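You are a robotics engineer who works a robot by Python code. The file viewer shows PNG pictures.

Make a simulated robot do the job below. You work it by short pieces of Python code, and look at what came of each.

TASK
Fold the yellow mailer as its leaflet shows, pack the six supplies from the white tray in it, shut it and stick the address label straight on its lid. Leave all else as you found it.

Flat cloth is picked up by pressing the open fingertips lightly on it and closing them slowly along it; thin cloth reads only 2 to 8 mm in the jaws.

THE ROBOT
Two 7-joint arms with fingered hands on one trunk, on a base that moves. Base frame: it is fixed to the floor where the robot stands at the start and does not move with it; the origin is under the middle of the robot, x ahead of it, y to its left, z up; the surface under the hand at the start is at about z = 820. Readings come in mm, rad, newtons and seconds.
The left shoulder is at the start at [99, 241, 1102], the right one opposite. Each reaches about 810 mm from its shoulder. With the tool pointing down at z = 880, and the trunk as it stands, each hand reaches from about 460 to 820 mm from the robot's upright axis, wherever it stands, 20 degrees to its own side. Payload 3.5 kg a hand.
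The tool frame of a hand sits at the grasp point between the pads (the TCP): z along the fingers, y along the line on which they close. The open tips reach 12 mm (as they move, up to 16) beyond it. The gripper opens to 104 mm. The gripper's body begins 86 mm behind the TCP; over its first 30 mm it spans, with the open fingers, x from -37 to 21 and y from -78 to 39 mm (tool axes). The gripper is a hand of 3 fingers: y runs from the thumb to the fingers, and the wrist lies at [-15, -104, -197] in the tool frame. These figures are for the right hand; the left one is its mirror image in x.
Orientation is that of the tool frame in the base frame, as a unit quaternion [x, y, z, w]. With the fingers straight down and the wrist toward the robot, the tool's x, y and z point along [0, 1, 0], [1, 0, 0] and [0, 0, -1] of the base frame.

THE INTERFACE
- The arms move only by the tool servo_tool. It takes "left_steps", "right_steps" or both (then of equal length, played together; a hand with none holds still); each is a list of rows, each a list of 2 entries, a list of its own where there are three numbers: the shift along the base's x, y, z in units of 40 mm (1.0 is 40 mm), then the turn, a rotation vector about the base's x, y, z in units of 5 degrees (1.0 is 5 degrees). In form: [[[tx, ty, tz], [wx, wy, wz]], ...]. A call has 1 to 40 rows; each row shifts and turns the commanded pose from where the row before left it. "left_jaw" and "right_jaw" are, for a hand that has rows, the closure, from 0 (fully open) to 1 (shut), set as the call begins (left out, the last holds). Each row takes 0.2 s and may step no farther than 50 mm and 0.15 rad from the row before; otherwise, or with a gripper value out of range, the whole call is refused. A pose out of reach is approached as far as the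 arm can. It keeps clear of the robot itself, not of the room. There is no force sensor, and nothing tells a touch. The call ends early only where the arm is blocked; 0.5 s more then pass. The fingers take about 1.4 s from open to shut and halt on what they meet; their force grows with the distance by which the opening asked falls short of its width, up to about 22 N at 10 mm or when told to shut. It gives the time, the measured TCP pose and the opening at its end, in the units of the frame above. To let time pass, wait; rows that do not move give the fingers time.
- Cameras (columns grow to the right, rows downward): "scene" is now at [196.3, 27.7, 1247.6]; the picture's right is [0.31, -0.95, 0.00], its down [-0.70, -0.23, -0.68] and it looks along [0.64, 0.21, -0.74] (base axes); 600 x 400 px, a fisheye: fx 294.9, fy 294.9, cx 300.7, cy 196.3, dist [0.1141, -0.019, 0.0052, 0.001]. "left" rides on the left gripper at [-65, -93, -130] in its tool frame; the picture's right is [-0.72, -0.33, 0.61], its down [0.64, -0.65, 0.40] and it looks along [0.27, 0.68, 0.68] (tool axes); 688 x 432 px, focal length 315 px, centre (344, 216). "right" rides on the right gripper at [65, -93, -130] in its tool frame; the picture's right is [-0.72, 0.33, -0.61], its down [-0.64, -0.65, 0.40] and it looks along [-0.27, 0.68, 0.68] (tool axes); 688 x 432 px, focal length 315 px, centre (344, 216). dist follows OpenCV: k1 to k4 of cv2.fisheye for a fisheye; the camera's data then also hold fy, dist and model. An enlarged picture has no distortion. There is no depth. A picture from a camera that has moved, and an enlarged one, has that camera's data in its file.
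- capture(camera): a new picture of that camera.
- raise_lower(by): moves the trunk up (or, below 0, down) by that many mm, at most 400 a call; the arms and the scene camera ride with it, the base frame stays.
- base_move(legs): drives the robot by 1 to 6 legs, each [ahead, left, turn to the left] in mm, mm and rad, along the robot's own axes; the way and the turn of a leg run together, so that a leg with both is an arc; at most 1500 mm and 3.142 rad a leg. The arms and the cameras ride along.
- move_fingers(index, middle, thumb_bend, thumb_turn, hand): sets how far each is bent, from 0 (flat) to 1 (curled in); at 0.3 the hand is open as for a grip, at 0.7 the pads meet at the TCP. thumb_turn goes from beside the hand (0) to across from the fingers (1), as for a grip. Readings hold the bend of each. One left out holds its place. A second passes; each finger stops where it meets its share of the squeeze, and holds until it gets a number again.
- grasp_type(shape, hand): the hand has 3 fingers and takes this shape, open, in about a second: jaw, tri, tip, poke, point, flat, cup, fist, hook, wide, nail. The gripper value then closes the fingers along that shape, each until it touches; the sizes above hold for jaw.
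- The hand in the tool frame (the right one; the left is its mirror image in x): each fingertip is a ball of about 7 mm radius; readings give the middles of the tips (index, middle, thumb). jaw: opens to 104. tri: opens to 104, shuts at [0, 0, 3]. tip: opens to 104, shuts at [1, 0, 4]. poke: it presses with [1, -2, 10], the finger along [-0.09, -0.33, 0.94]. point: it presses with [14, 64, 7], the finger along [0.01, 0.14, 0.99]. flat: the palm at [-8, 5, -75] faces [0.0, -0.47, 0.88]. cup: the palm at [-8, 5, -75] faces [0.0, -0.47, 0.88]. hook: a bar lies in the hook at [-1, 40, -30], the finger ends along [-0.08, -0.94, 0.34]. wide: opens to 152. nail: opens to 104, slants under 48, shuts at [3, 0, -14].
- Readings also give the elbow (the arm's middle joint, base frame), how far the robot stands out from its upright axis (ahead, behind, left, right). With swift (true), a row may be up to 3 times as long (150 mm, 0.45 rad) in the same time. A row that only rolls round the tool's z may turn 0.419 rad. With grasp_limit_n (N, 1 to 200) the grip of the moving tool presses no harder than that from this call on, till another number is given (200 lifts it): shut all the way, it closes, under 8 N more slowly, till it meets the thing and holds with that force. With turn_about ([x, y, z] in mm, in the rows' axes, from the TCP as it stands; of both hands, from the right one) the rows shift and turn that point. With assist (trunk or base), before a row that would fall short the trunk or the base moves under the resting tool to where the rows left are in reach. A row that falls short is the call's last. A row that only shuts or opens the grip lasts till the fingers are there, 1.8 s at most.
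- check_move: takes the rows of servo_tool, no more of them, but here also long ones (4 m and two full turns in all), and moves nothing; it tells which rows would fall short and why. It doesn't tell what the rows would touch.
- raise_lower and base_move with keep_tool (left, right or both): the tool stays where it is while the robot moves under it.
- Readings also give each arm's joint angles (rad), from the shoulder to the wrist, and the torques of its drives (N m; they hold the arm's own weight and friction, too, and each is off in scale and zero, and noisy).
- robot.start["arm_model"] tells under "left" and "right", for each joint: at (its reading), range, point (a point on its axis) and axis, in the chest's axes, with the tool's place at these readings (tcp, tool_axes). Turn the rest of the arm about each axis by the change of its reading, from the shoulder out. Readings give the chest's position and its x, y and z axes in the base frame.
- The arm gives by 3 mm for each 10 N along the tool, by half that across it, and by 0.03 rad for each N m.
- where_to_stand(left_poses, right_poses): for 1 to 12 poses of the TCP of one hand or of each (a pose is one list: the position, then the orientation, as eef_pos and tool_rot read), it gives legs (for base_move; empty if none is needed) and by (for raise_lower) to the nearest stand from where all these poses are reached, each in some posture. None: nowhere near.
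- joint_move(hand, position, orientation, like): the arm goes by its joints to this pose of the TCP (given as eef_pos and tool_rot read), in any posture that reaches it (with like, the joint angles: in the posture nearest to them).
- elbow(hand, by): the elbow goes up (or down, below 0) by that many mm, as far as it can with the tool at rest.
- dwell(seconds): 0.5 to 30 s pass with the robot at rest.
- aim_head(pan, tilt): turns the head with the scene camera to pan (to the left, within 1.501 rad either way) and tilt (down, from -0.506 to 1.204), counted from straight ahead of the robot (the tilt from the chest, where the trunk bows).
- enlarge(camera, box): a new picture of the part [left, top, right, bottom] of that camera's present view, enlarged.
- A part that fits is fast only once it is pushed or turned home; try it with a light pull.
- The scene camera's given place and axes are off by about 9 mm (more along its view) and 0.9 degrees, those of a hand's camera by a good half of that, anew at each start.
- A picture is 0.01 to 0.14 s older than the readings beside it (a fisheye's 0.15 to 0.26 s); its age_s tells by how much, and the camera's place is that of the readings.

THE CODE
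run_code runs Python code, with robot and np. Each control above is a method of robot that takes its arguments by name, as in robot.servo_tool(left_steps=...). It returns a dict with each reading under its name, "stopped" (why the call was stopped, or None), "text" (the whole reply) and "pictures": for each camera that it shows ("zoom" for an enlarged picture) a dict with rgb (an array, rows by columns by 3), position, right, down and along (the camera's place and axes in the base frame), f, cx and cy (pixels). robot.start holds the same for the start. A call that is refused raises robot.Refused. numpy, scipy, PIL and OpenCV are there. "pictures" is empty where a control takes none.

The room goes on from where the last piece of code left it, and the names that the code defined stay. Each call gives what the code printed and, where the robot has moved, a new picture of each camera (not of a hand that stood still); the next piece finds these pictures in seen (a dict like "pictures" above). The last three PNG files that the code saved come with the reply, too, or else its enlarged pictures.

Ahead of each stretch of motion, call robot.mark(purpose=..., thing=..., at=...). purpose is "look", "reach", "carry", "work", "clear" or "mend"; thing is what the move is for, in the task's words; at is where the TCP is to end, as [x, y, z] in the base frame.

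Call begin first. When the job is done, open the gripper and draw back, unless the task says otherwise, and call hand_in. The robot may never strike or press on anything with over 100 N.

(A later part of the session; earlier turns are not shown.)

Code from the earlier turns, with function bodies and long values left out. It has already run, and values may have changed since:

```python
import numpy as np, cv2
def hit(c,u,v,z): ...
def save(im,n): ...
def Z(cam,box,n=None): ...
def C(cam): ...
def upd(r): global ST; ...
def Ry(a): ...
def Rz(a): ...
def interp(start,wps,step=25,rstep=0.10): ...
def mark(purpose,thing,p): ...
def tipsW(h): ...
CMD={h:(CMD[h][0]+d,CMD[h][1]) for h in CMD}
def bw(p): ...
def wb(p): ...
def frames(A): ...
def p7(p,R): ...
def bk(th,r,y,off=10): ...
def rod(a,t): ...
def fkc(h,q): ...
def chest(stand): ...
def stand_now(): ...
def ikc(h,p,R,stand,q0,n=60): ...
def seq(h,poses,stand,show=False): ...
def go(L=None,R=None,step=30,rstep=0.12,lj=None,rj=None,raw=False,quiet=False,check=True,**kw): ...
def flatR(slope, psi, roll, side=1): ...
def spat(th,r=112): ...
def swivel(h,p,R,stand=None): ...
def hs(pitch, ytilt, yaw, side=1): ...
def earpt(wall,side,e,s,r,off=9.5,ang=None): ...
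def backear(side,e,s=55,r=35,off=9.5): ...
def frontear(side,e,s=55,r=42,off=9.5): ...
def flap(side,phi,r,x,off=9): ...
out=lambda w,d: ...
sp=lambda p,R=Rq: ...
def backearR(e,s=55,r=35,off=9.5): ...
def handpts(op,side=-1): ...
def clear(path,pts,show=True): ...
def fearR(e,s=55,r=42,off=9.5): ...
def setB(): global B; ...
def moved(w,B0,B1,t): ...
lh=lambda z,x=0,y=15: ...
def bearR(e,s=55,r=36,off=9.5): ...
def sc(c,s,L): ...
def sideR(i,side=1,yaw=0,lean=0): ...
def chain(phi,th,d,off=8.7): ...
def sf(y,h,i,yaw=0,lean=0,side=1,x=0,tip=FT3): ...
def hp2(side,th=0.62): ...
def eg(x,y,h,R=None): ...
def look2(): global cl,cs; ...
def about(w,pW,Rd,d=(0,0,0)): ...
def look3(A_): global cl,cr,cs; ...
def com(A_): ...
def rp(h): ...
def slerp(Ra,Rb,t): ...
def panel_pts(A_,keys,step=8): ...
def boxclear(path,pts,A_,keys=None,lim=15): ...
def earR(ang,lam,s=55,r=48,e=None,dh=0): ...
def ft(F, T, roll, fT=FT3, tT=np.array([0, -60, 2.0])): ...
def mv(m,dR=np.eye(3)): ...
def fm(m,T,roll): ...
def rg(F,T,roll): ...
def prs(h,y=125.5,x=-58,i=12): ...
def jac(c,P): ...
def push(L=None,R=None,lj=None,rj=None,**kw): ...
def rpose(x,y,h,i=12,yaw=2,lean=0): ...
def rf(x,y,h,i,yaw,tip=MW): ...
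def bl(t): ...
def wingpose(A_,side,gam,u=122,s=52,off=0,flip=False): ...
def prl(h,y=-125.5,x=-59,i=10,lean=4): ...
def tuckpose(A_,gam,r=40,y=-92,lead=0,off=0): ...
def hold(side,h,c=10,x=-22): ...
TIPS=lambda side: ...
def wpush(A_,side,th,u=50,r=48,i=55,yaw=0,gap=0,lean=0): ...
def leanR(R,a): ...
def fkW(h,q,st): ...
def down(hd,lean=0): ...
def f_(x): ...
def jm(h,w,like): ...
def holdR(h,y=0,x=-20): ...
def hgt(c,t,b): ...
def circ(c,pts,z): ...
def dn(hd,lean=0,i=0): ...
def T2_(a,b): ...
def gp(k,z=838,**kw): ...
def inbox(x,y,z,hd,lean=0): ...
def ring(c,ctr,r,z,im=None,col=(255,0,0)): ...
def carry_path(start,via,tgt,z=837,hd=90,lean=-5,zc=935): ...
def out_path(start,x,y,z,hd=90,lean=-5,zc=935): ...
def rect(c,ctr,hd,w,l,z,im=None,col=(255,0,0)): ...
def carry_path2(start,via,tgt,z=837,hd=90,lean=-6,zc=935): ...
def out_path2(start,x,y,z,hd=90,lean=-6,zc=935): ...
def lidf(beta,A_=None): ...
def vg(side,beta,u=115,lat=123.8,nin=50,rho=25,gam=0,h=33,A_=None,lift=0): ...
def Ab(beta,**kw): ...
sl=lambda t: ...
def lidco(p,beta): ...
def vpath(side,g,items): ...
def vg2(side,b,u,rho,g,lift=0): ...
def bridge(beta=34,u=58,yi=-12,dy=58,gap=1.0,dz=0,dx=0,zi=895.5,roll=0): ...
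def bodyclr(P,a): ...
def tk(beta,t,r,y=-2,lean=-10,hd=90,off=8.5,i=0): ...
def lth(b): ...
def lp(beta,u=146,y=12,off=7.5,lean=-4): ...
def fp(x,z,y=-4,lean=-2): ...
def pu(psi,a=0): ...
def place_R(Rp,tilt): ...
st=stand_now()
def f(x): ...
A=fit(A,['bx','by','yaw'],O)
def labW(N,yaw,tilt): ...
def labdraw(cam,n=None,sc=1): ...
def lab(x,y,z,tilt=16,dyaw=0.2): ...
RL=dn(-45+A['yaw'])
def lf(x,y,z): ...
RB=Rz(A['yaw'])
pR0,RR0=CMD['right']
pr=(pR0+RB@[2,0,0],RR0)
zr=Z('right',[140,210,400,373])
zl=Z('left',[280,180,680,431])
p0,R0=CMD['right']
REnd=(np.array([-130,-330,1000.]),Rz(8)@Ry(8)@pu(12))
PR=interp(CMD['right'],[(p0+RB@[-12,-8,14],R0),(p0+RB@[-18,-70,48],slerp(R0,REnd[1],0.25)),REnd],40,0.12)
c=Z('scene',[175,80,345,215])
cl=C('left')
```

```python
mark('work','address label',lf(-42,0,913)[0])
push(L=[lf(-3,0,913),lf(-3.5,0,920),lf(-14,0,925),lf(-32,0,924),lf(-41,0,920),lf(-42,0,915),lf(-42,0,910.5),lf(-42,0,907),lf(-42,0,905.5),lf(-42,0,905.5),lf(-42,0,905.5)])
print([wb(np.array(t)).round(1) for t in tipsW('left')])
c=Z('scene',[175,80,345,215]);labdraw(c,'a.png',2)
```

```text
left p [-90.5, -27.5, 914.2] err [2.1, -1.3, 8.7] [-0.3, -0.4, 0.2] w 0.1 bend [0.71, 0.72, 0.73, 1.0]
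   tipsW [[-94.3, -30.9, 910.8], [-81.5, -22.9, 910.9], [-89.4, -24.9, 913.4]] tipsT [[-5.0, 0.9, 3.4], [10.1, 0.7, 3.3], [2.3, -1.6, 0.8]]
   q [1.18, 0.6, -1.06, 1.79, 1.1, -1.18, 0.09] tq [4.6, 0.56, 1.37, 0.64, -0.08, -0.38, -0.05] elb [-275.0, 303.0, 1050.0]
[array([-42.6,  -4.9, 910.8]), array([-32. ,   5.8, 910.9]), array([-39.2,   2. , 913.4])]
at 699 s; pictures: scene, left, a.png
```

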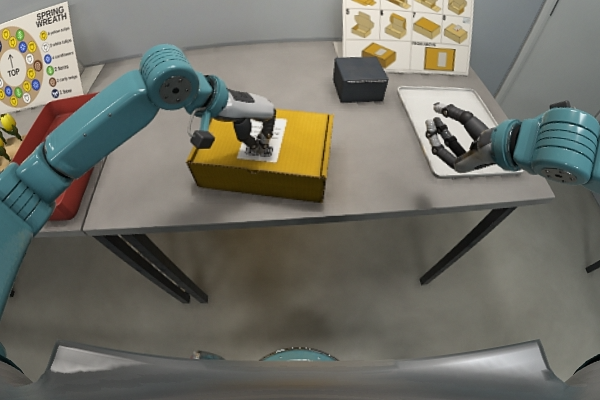

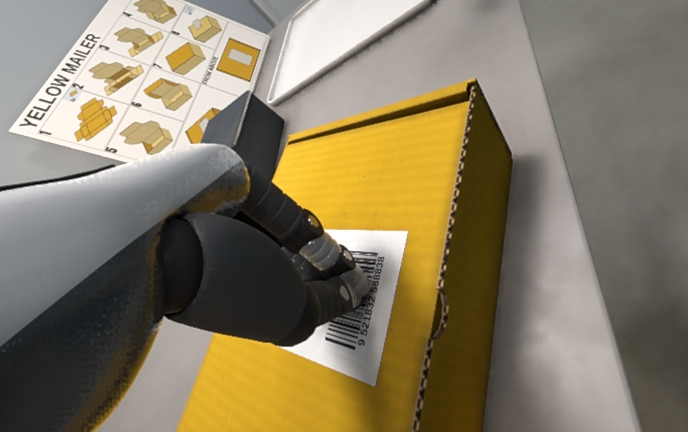

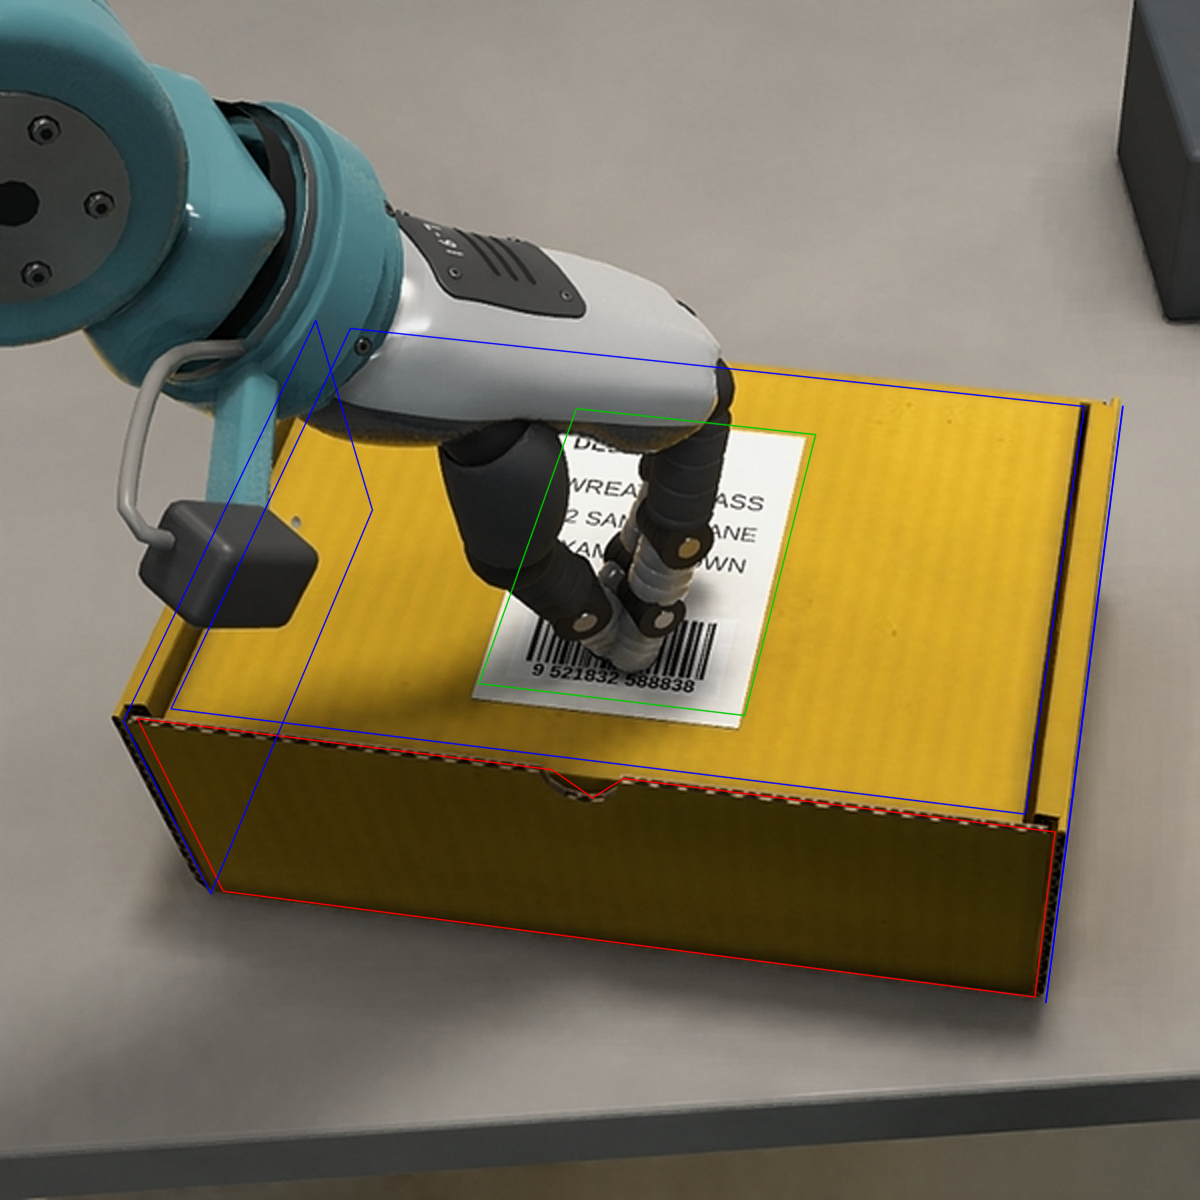

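```python
def dab(frm,to,zc):
    (x0,y0),(x1,y1)=frm,to;n=max(1,int(np.ceil(np.hypot(x1-x0,y1-y0)/32)))
    o=[lf(x0,y0,913),lf(x0,y0,921)]
    for i in range(1,n+1): t=(i-0.25)/n if i==n else i/n; o.append(lf(x0+(x1-x0)*t,y0+(y1-y0)*t,925))
    return o+[lf(x1,y1,920),lf(x1,y1,914),lf(x1,y1,908.5),lf(x1,y1,zc),lf(x1,y1,zc),lf(x1,y1,zc)]
pts_=[(-42,0),(-48,22),(-48,-24),(36,-24),(36,22)]
for i in range(4):
    zc=904.5 if pts_[i+1][0]<0 else 905.5
    mark('work','address label',lf(*pts_[i+1],914)[0])
    push(L=dab(pts_[i],pts_[i+1],zc))
c=Z('scene',[175,80,345,215]);labdraw(c,'a.png',2)
```

```text
left p [-92.1, -4.1, 913.3] err [1.2, -0.7, 8.8] [-0.4, -0.5, 0.2] w 0.1 bend [0.71, 0.72, 0.73, 1.0]
   tipsW [[-96.4, -5.6, 910.6], [-83.0, 0.5, 910.0], [-90.9, -1.5, 912.5]] tipsT [[-4.5, -1.0, 2.7], [10.1, 0.7, 3.3], [2.3, -1.6, 0.8]]
   q [1.16, 0.66, -1.04, 1.82, 1.14, -1.16, 0.05] tq [3.82, 1.76, 0.33, 0.32, -0.13, -0.76, -0.1] elb [-282.0, 323.0, 1049.0]
left p [-103.6, -48.7, 913.4] err [0.4, -0.6, 8.9] [-0.4, -0.5, 0.2] w 0.1 bend [0.71, 0.72, 0.73, 1.0]
   tipsW [[-108.0, -52.3, 910.3], [-94.6, -44.1, 910.1], [-102.5, -46.1, 912.6]] tipsT [[-5.6, 0.8, 3.1], [10.1, 0.7, 3.3], [2.3, -1.6, 0.8]]
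   q [1.17, 0.55, -1.07, 1.82, 1.05, -1.2, 0.16] tq [4.83, 1.17, 1.3, 0.64, -0.05, -0.56, -0.1] elb [-271.0, 293.0, 1043.0]
left p [-21.2, -68.2, 916.1] err [1.1, -0.5, 10.6] [-0.3, -0.4, 0.2] w 0.1 bend [0.72, 0.72, 0.73, 1.0]
   tipsW [[-25.3, -70.4, 912.9], [-11.0, -63.2, 914.3], [-20.1, -65.7, 915.3]] tipsT [[-4.6, -0.3, 3.2], [11.4, 1.0, 1.8], [2.3, -1.6, 0.8]]
   q [1.28, 0.36, -1.07, 1.37, 1.15, -1.14, -0.1] tq [5.14, -0.48, 0.53, 1.18, -0.02, -0.34, -0.03] elb [-247.0, 238.0, 1063.0]
left p [-10.2, -23.5, 916.8] err [1.4, -0.4, 11.3] [-0.3, -0.4, 0.2] w 0.1 bend [0.72, 0.72, 0.73, 1.0]
   tipsW [[-14.2, -25.6, 913.6], [0.1, -18.5, 915.0], [-9.0, -20.9, 916.0]] tipsT [[-4.6, -0.3, 3.2], [11.4, 1.0, 1.8], [2.3, -1.6, 0.8]]
   q [1.26, 0.45, -1.03, 1.38, 1.21, -1.15, -0.2] tq [5.21, -0.28, 0.97, 1.08, -0.11, -0.27, -0.04] elb [-254.0, 262.0, 1065.0]
at 708 s; pictures: scene, left, a.png
```

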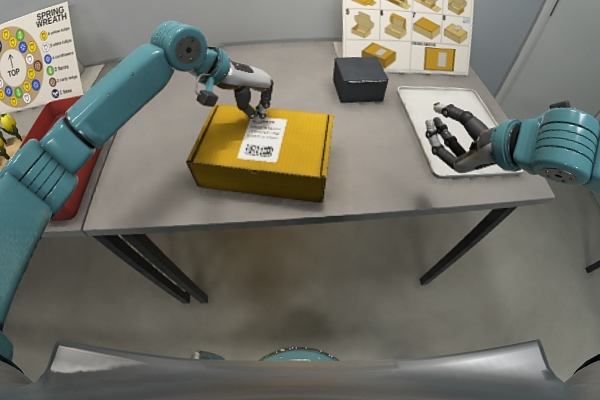

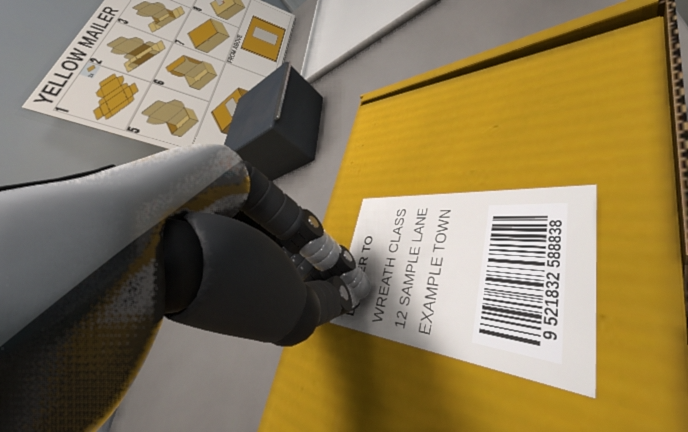

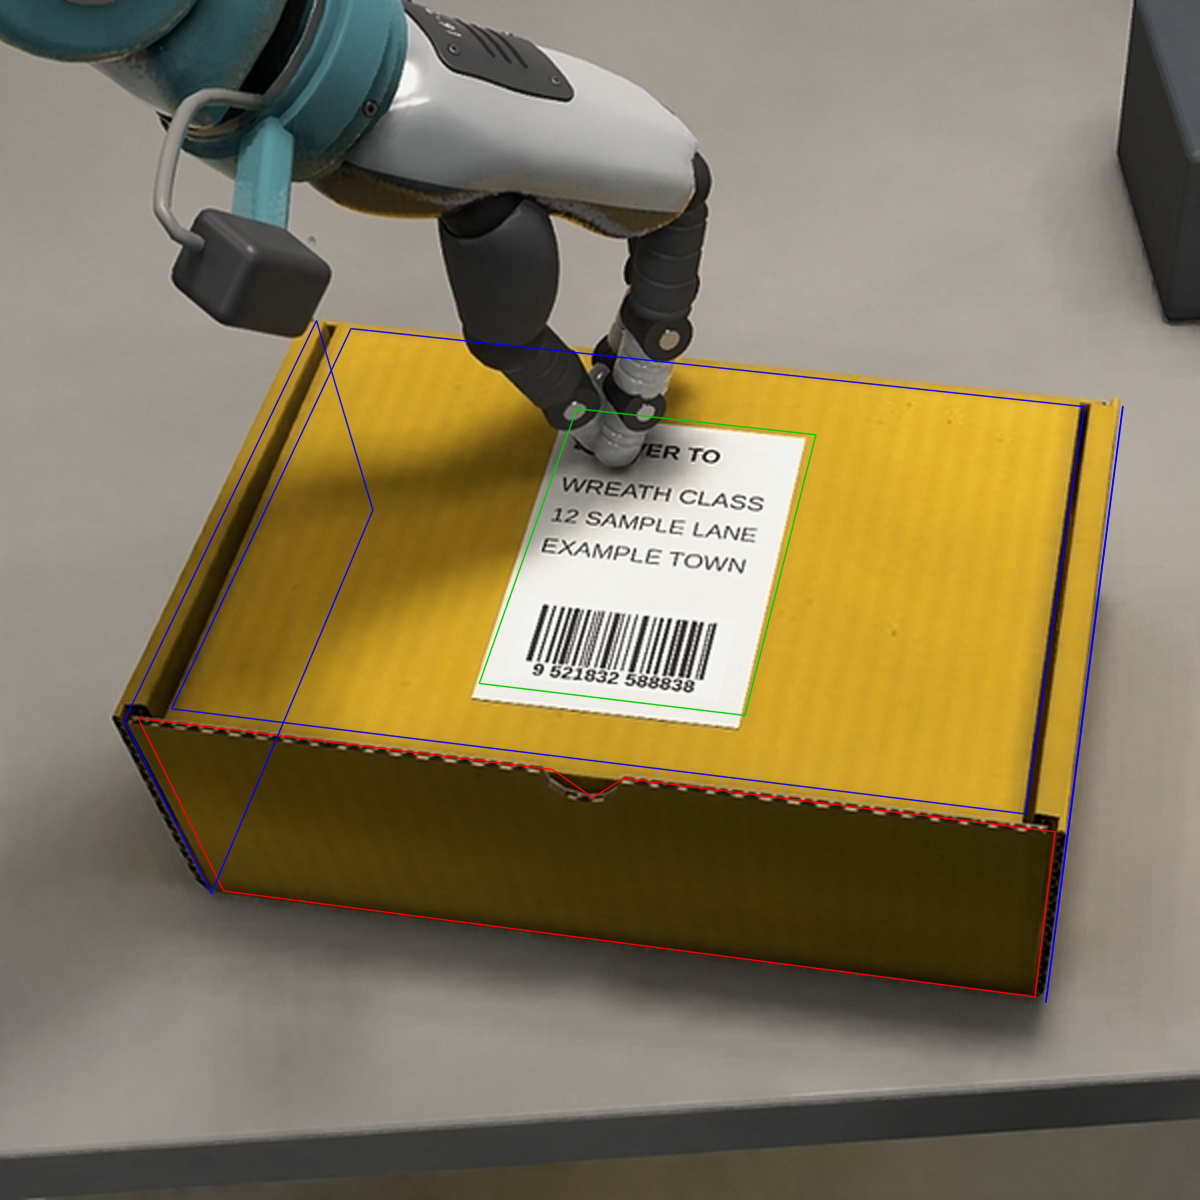

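```python
LEnd=(np.array([-70,210,1020.]),dn(-50))
mark('clear','mailer',LEnd[0])
go(L=[lf(36,22,914),lf(36,22,924),lf(35,26,945)],raw=True,quiet=True)
PL=interp(CMD['left'],[(bw([25,70,985]),RL),LEnd],40,0.12)
print(np.round(seq('left',PL,st),2))
go(L=PL,R=[CMD['right']]*len(PL),raw=True,lj=0.0,rj=0.3)
c0=Z('scene',[175,80,345,215])
upd(robot.dwell(seconds=5))
c=Z('scene',[175,80,345,215],'a.png')
print(np.abs(c['rgb'].astype(float)-c0['rgb']).mean())
cl=C('left');cr=C('right')
zr=Z('right',[300,260,560,432],'c.png')
save(cl['rgb'],'b.png')
```

```text
[0.82 0.81 0.82 0.83 0.82 0.79 0.77]
left p [-68.9, 208.9, 1019.7] err [1.1, -1.1, -0.3] [0.3, 0.0, -0.1] w 98.2 bend [0.32, 0.3, 0.33, 0.97]
   tipsW [[-37.5, 161.8, 1015.7], [-22.6, 170.6, 1015.7], [-107.3, 255.6, 1018.0]] tipsT [[-6.2, 56.3, 3.8], [10.9, 59.1, 3.8], [0.5, -60.5, 1.9]]
   q [1.24, 1.12, -0.78, 1.75, 1.58, -1.32, -0.26] tq [6.99, 2.53, 7.7, 1.24, 0.19, 0.51, 0.12] elb [-357.0, 424.0, 1122.0]
right p [-132.5, -329.0, 1000.7] err [-2.5, 1.0, 0.7] [-0.2, -0.0, -0.4] w 105.8 bend [0.3, 0.3, 0.3, 0.97]
   tipsW [[-136.8, -334.7, 940.1], [-140.8, -318.5, 941.0], [-123.4, -327.2, 1060.8]] tipsT [[5.6, 60.7, 2.4], [-11.1, 60.0, 3.9], [-0.2, -60.8, 0.9]]
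   q [1.6, 1.31, -1.6, 2.38, 0.87, -0.89, -2.25] tq [7.22, 0.64, 5.55, 0.76, -0.44, 0.31, 0.02] elb [-479.0, -595.0, 1158.0]
2.055112037037037
at 715 s; pictures: scene, right, left, a.png, c.png, b.png
```

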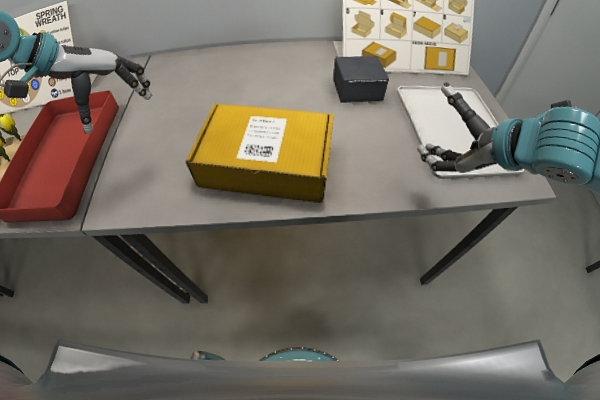

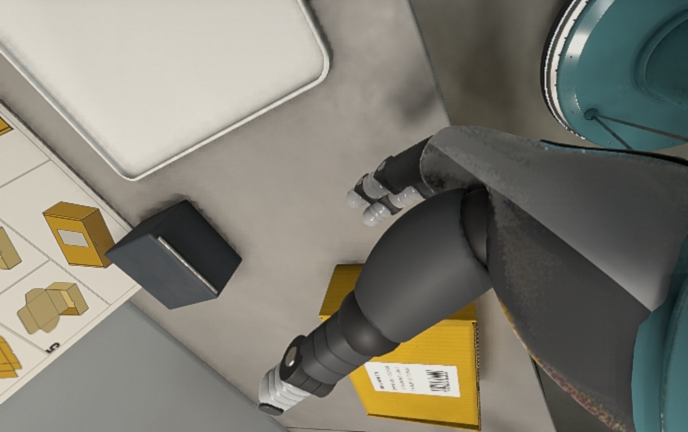

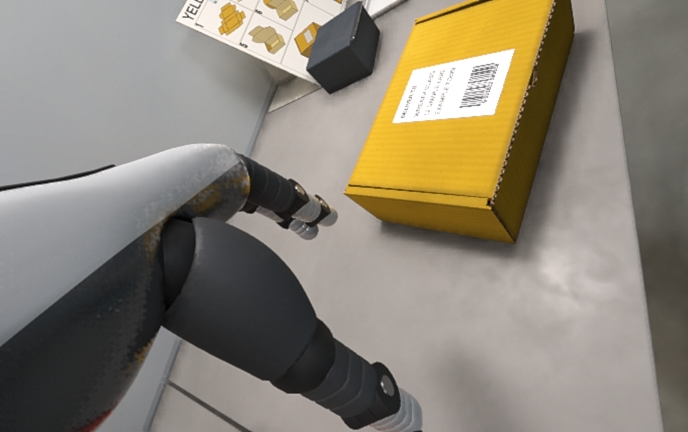

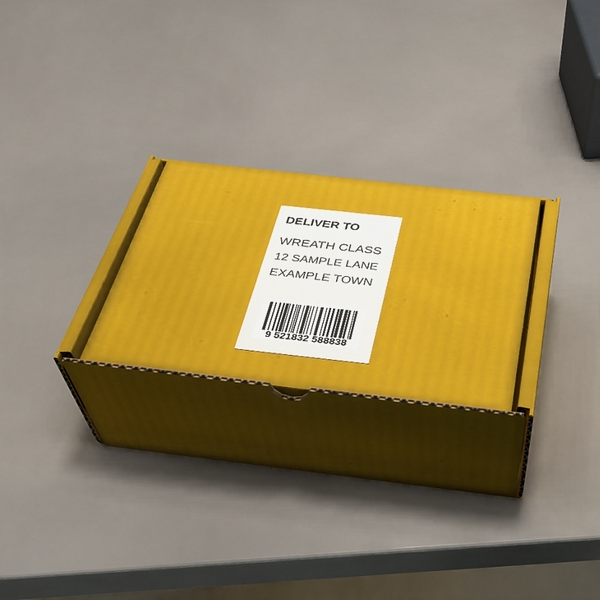

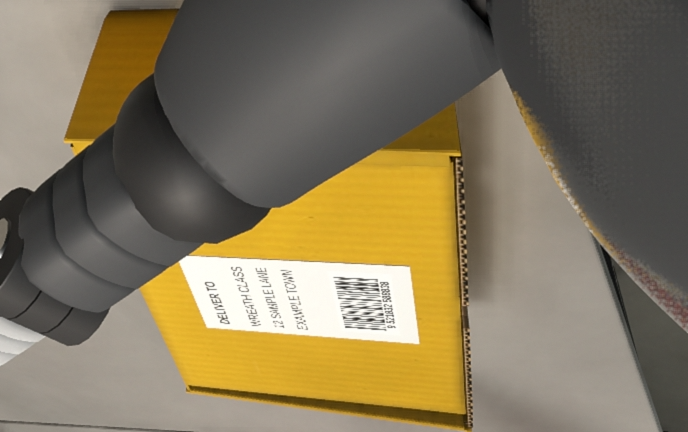

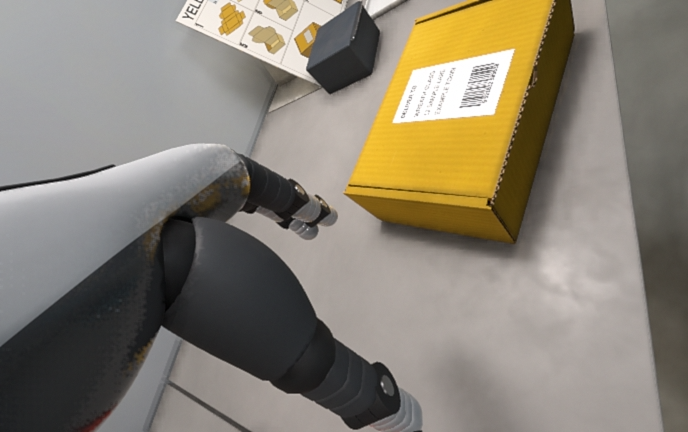

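```python
lidc=np.array([wb(hit(c,u,v,904.5)) for u,v in [(166,160),(541,201),(511,408),(82,357)]])[:,:2]
labc=np.array([wb(hit(c,u,v,904.5)) for u,v in [(281,206),(403,217),(370,364),(235,348)]])[:,:2]
def ang(Q):
    a=[np.arctan2(*(Q[0]-Q[3])[::-1]),np.arctan2(*(Q[1]-Q[2])[::-1]),np.arctan2(*(Q[0]-Q[1])[::-1])-np.pi/2,np.arctan2(*(Q[3]-Q[2])[::-1])-np.pi/2];return np.degrees(np.mean(a))
print(lidc.round(1),labc.round(1));print('offset',(labc.mean(0)-lidc.mean(0)).round(1),'angle',round(ang(labc)-ang(lidc),2))
g0=cv2.cvtColor(c0['rgb'],cv2.COLOR_RGB2GRAY).astype(np.float32);g1=cv2.cvtColor(c['rgb'],cv2.COLOR_RGB2GRAY).astype(np.float32)
print('label drift px over 5 s',cv2.phaseCorrelate(g0[280:380,230:390],g1[280:380,230:390])[0],'dispenser',cv2.phaseCorrelate(g0[20:170,520:600],g1[20:170,520:600])[0])
Z('left',[330,0,600,260],'a.png');Z('scene',[325,0,560,200],'b.png');Z('scene',[0,0,200,230],'c.png');
```

```text
[[  85.9  125.4]
 [  84.8 -118.5]
 [ -79.8 -118.5]
 [ -81.1  120.5]] [[ 55.1  41.4]
 [ 57.1 -35.5]
 [-61.5 -38.1]
 [-61.7  38.6]]
offset [-5.2 -0.6] angle 0.63
label drift px over 5 s (-0.7563314791341753, 0.18745571103752923) dispenser (-0.20266835138355077, 0.07234232055296275)
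at 715 s; pictures: a.png, b.png, c.png
```

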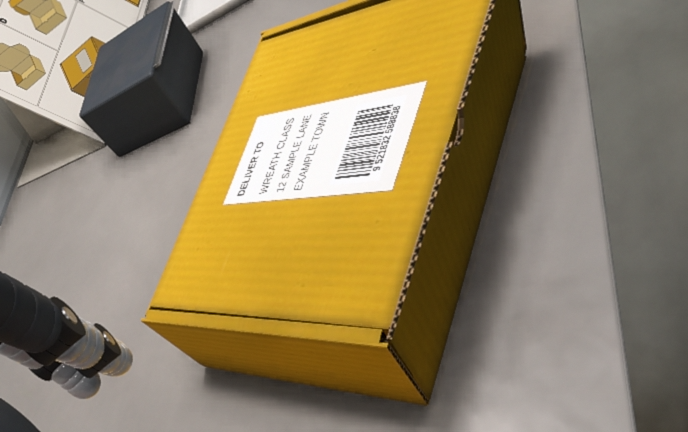

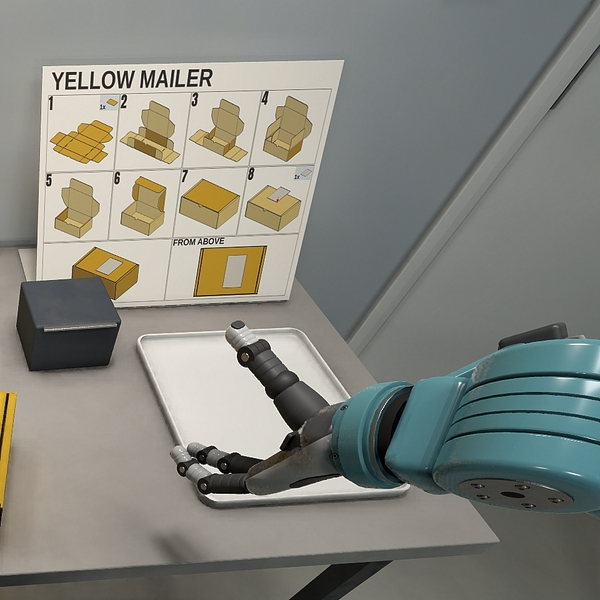

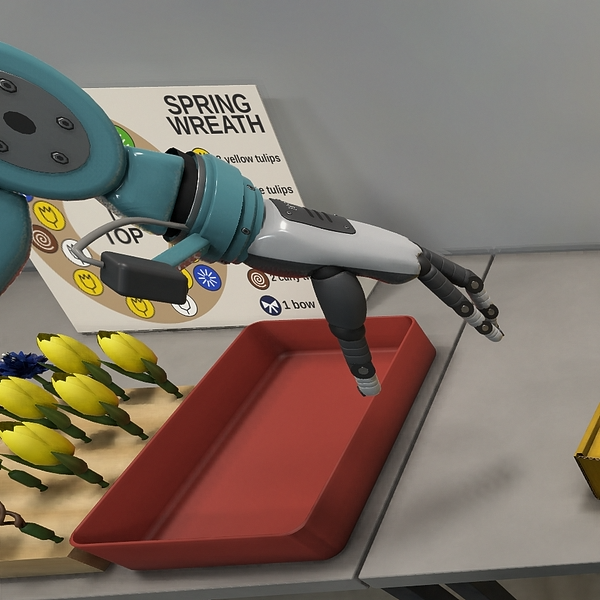

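Request:
hand_in()

```text
Handed in.
```

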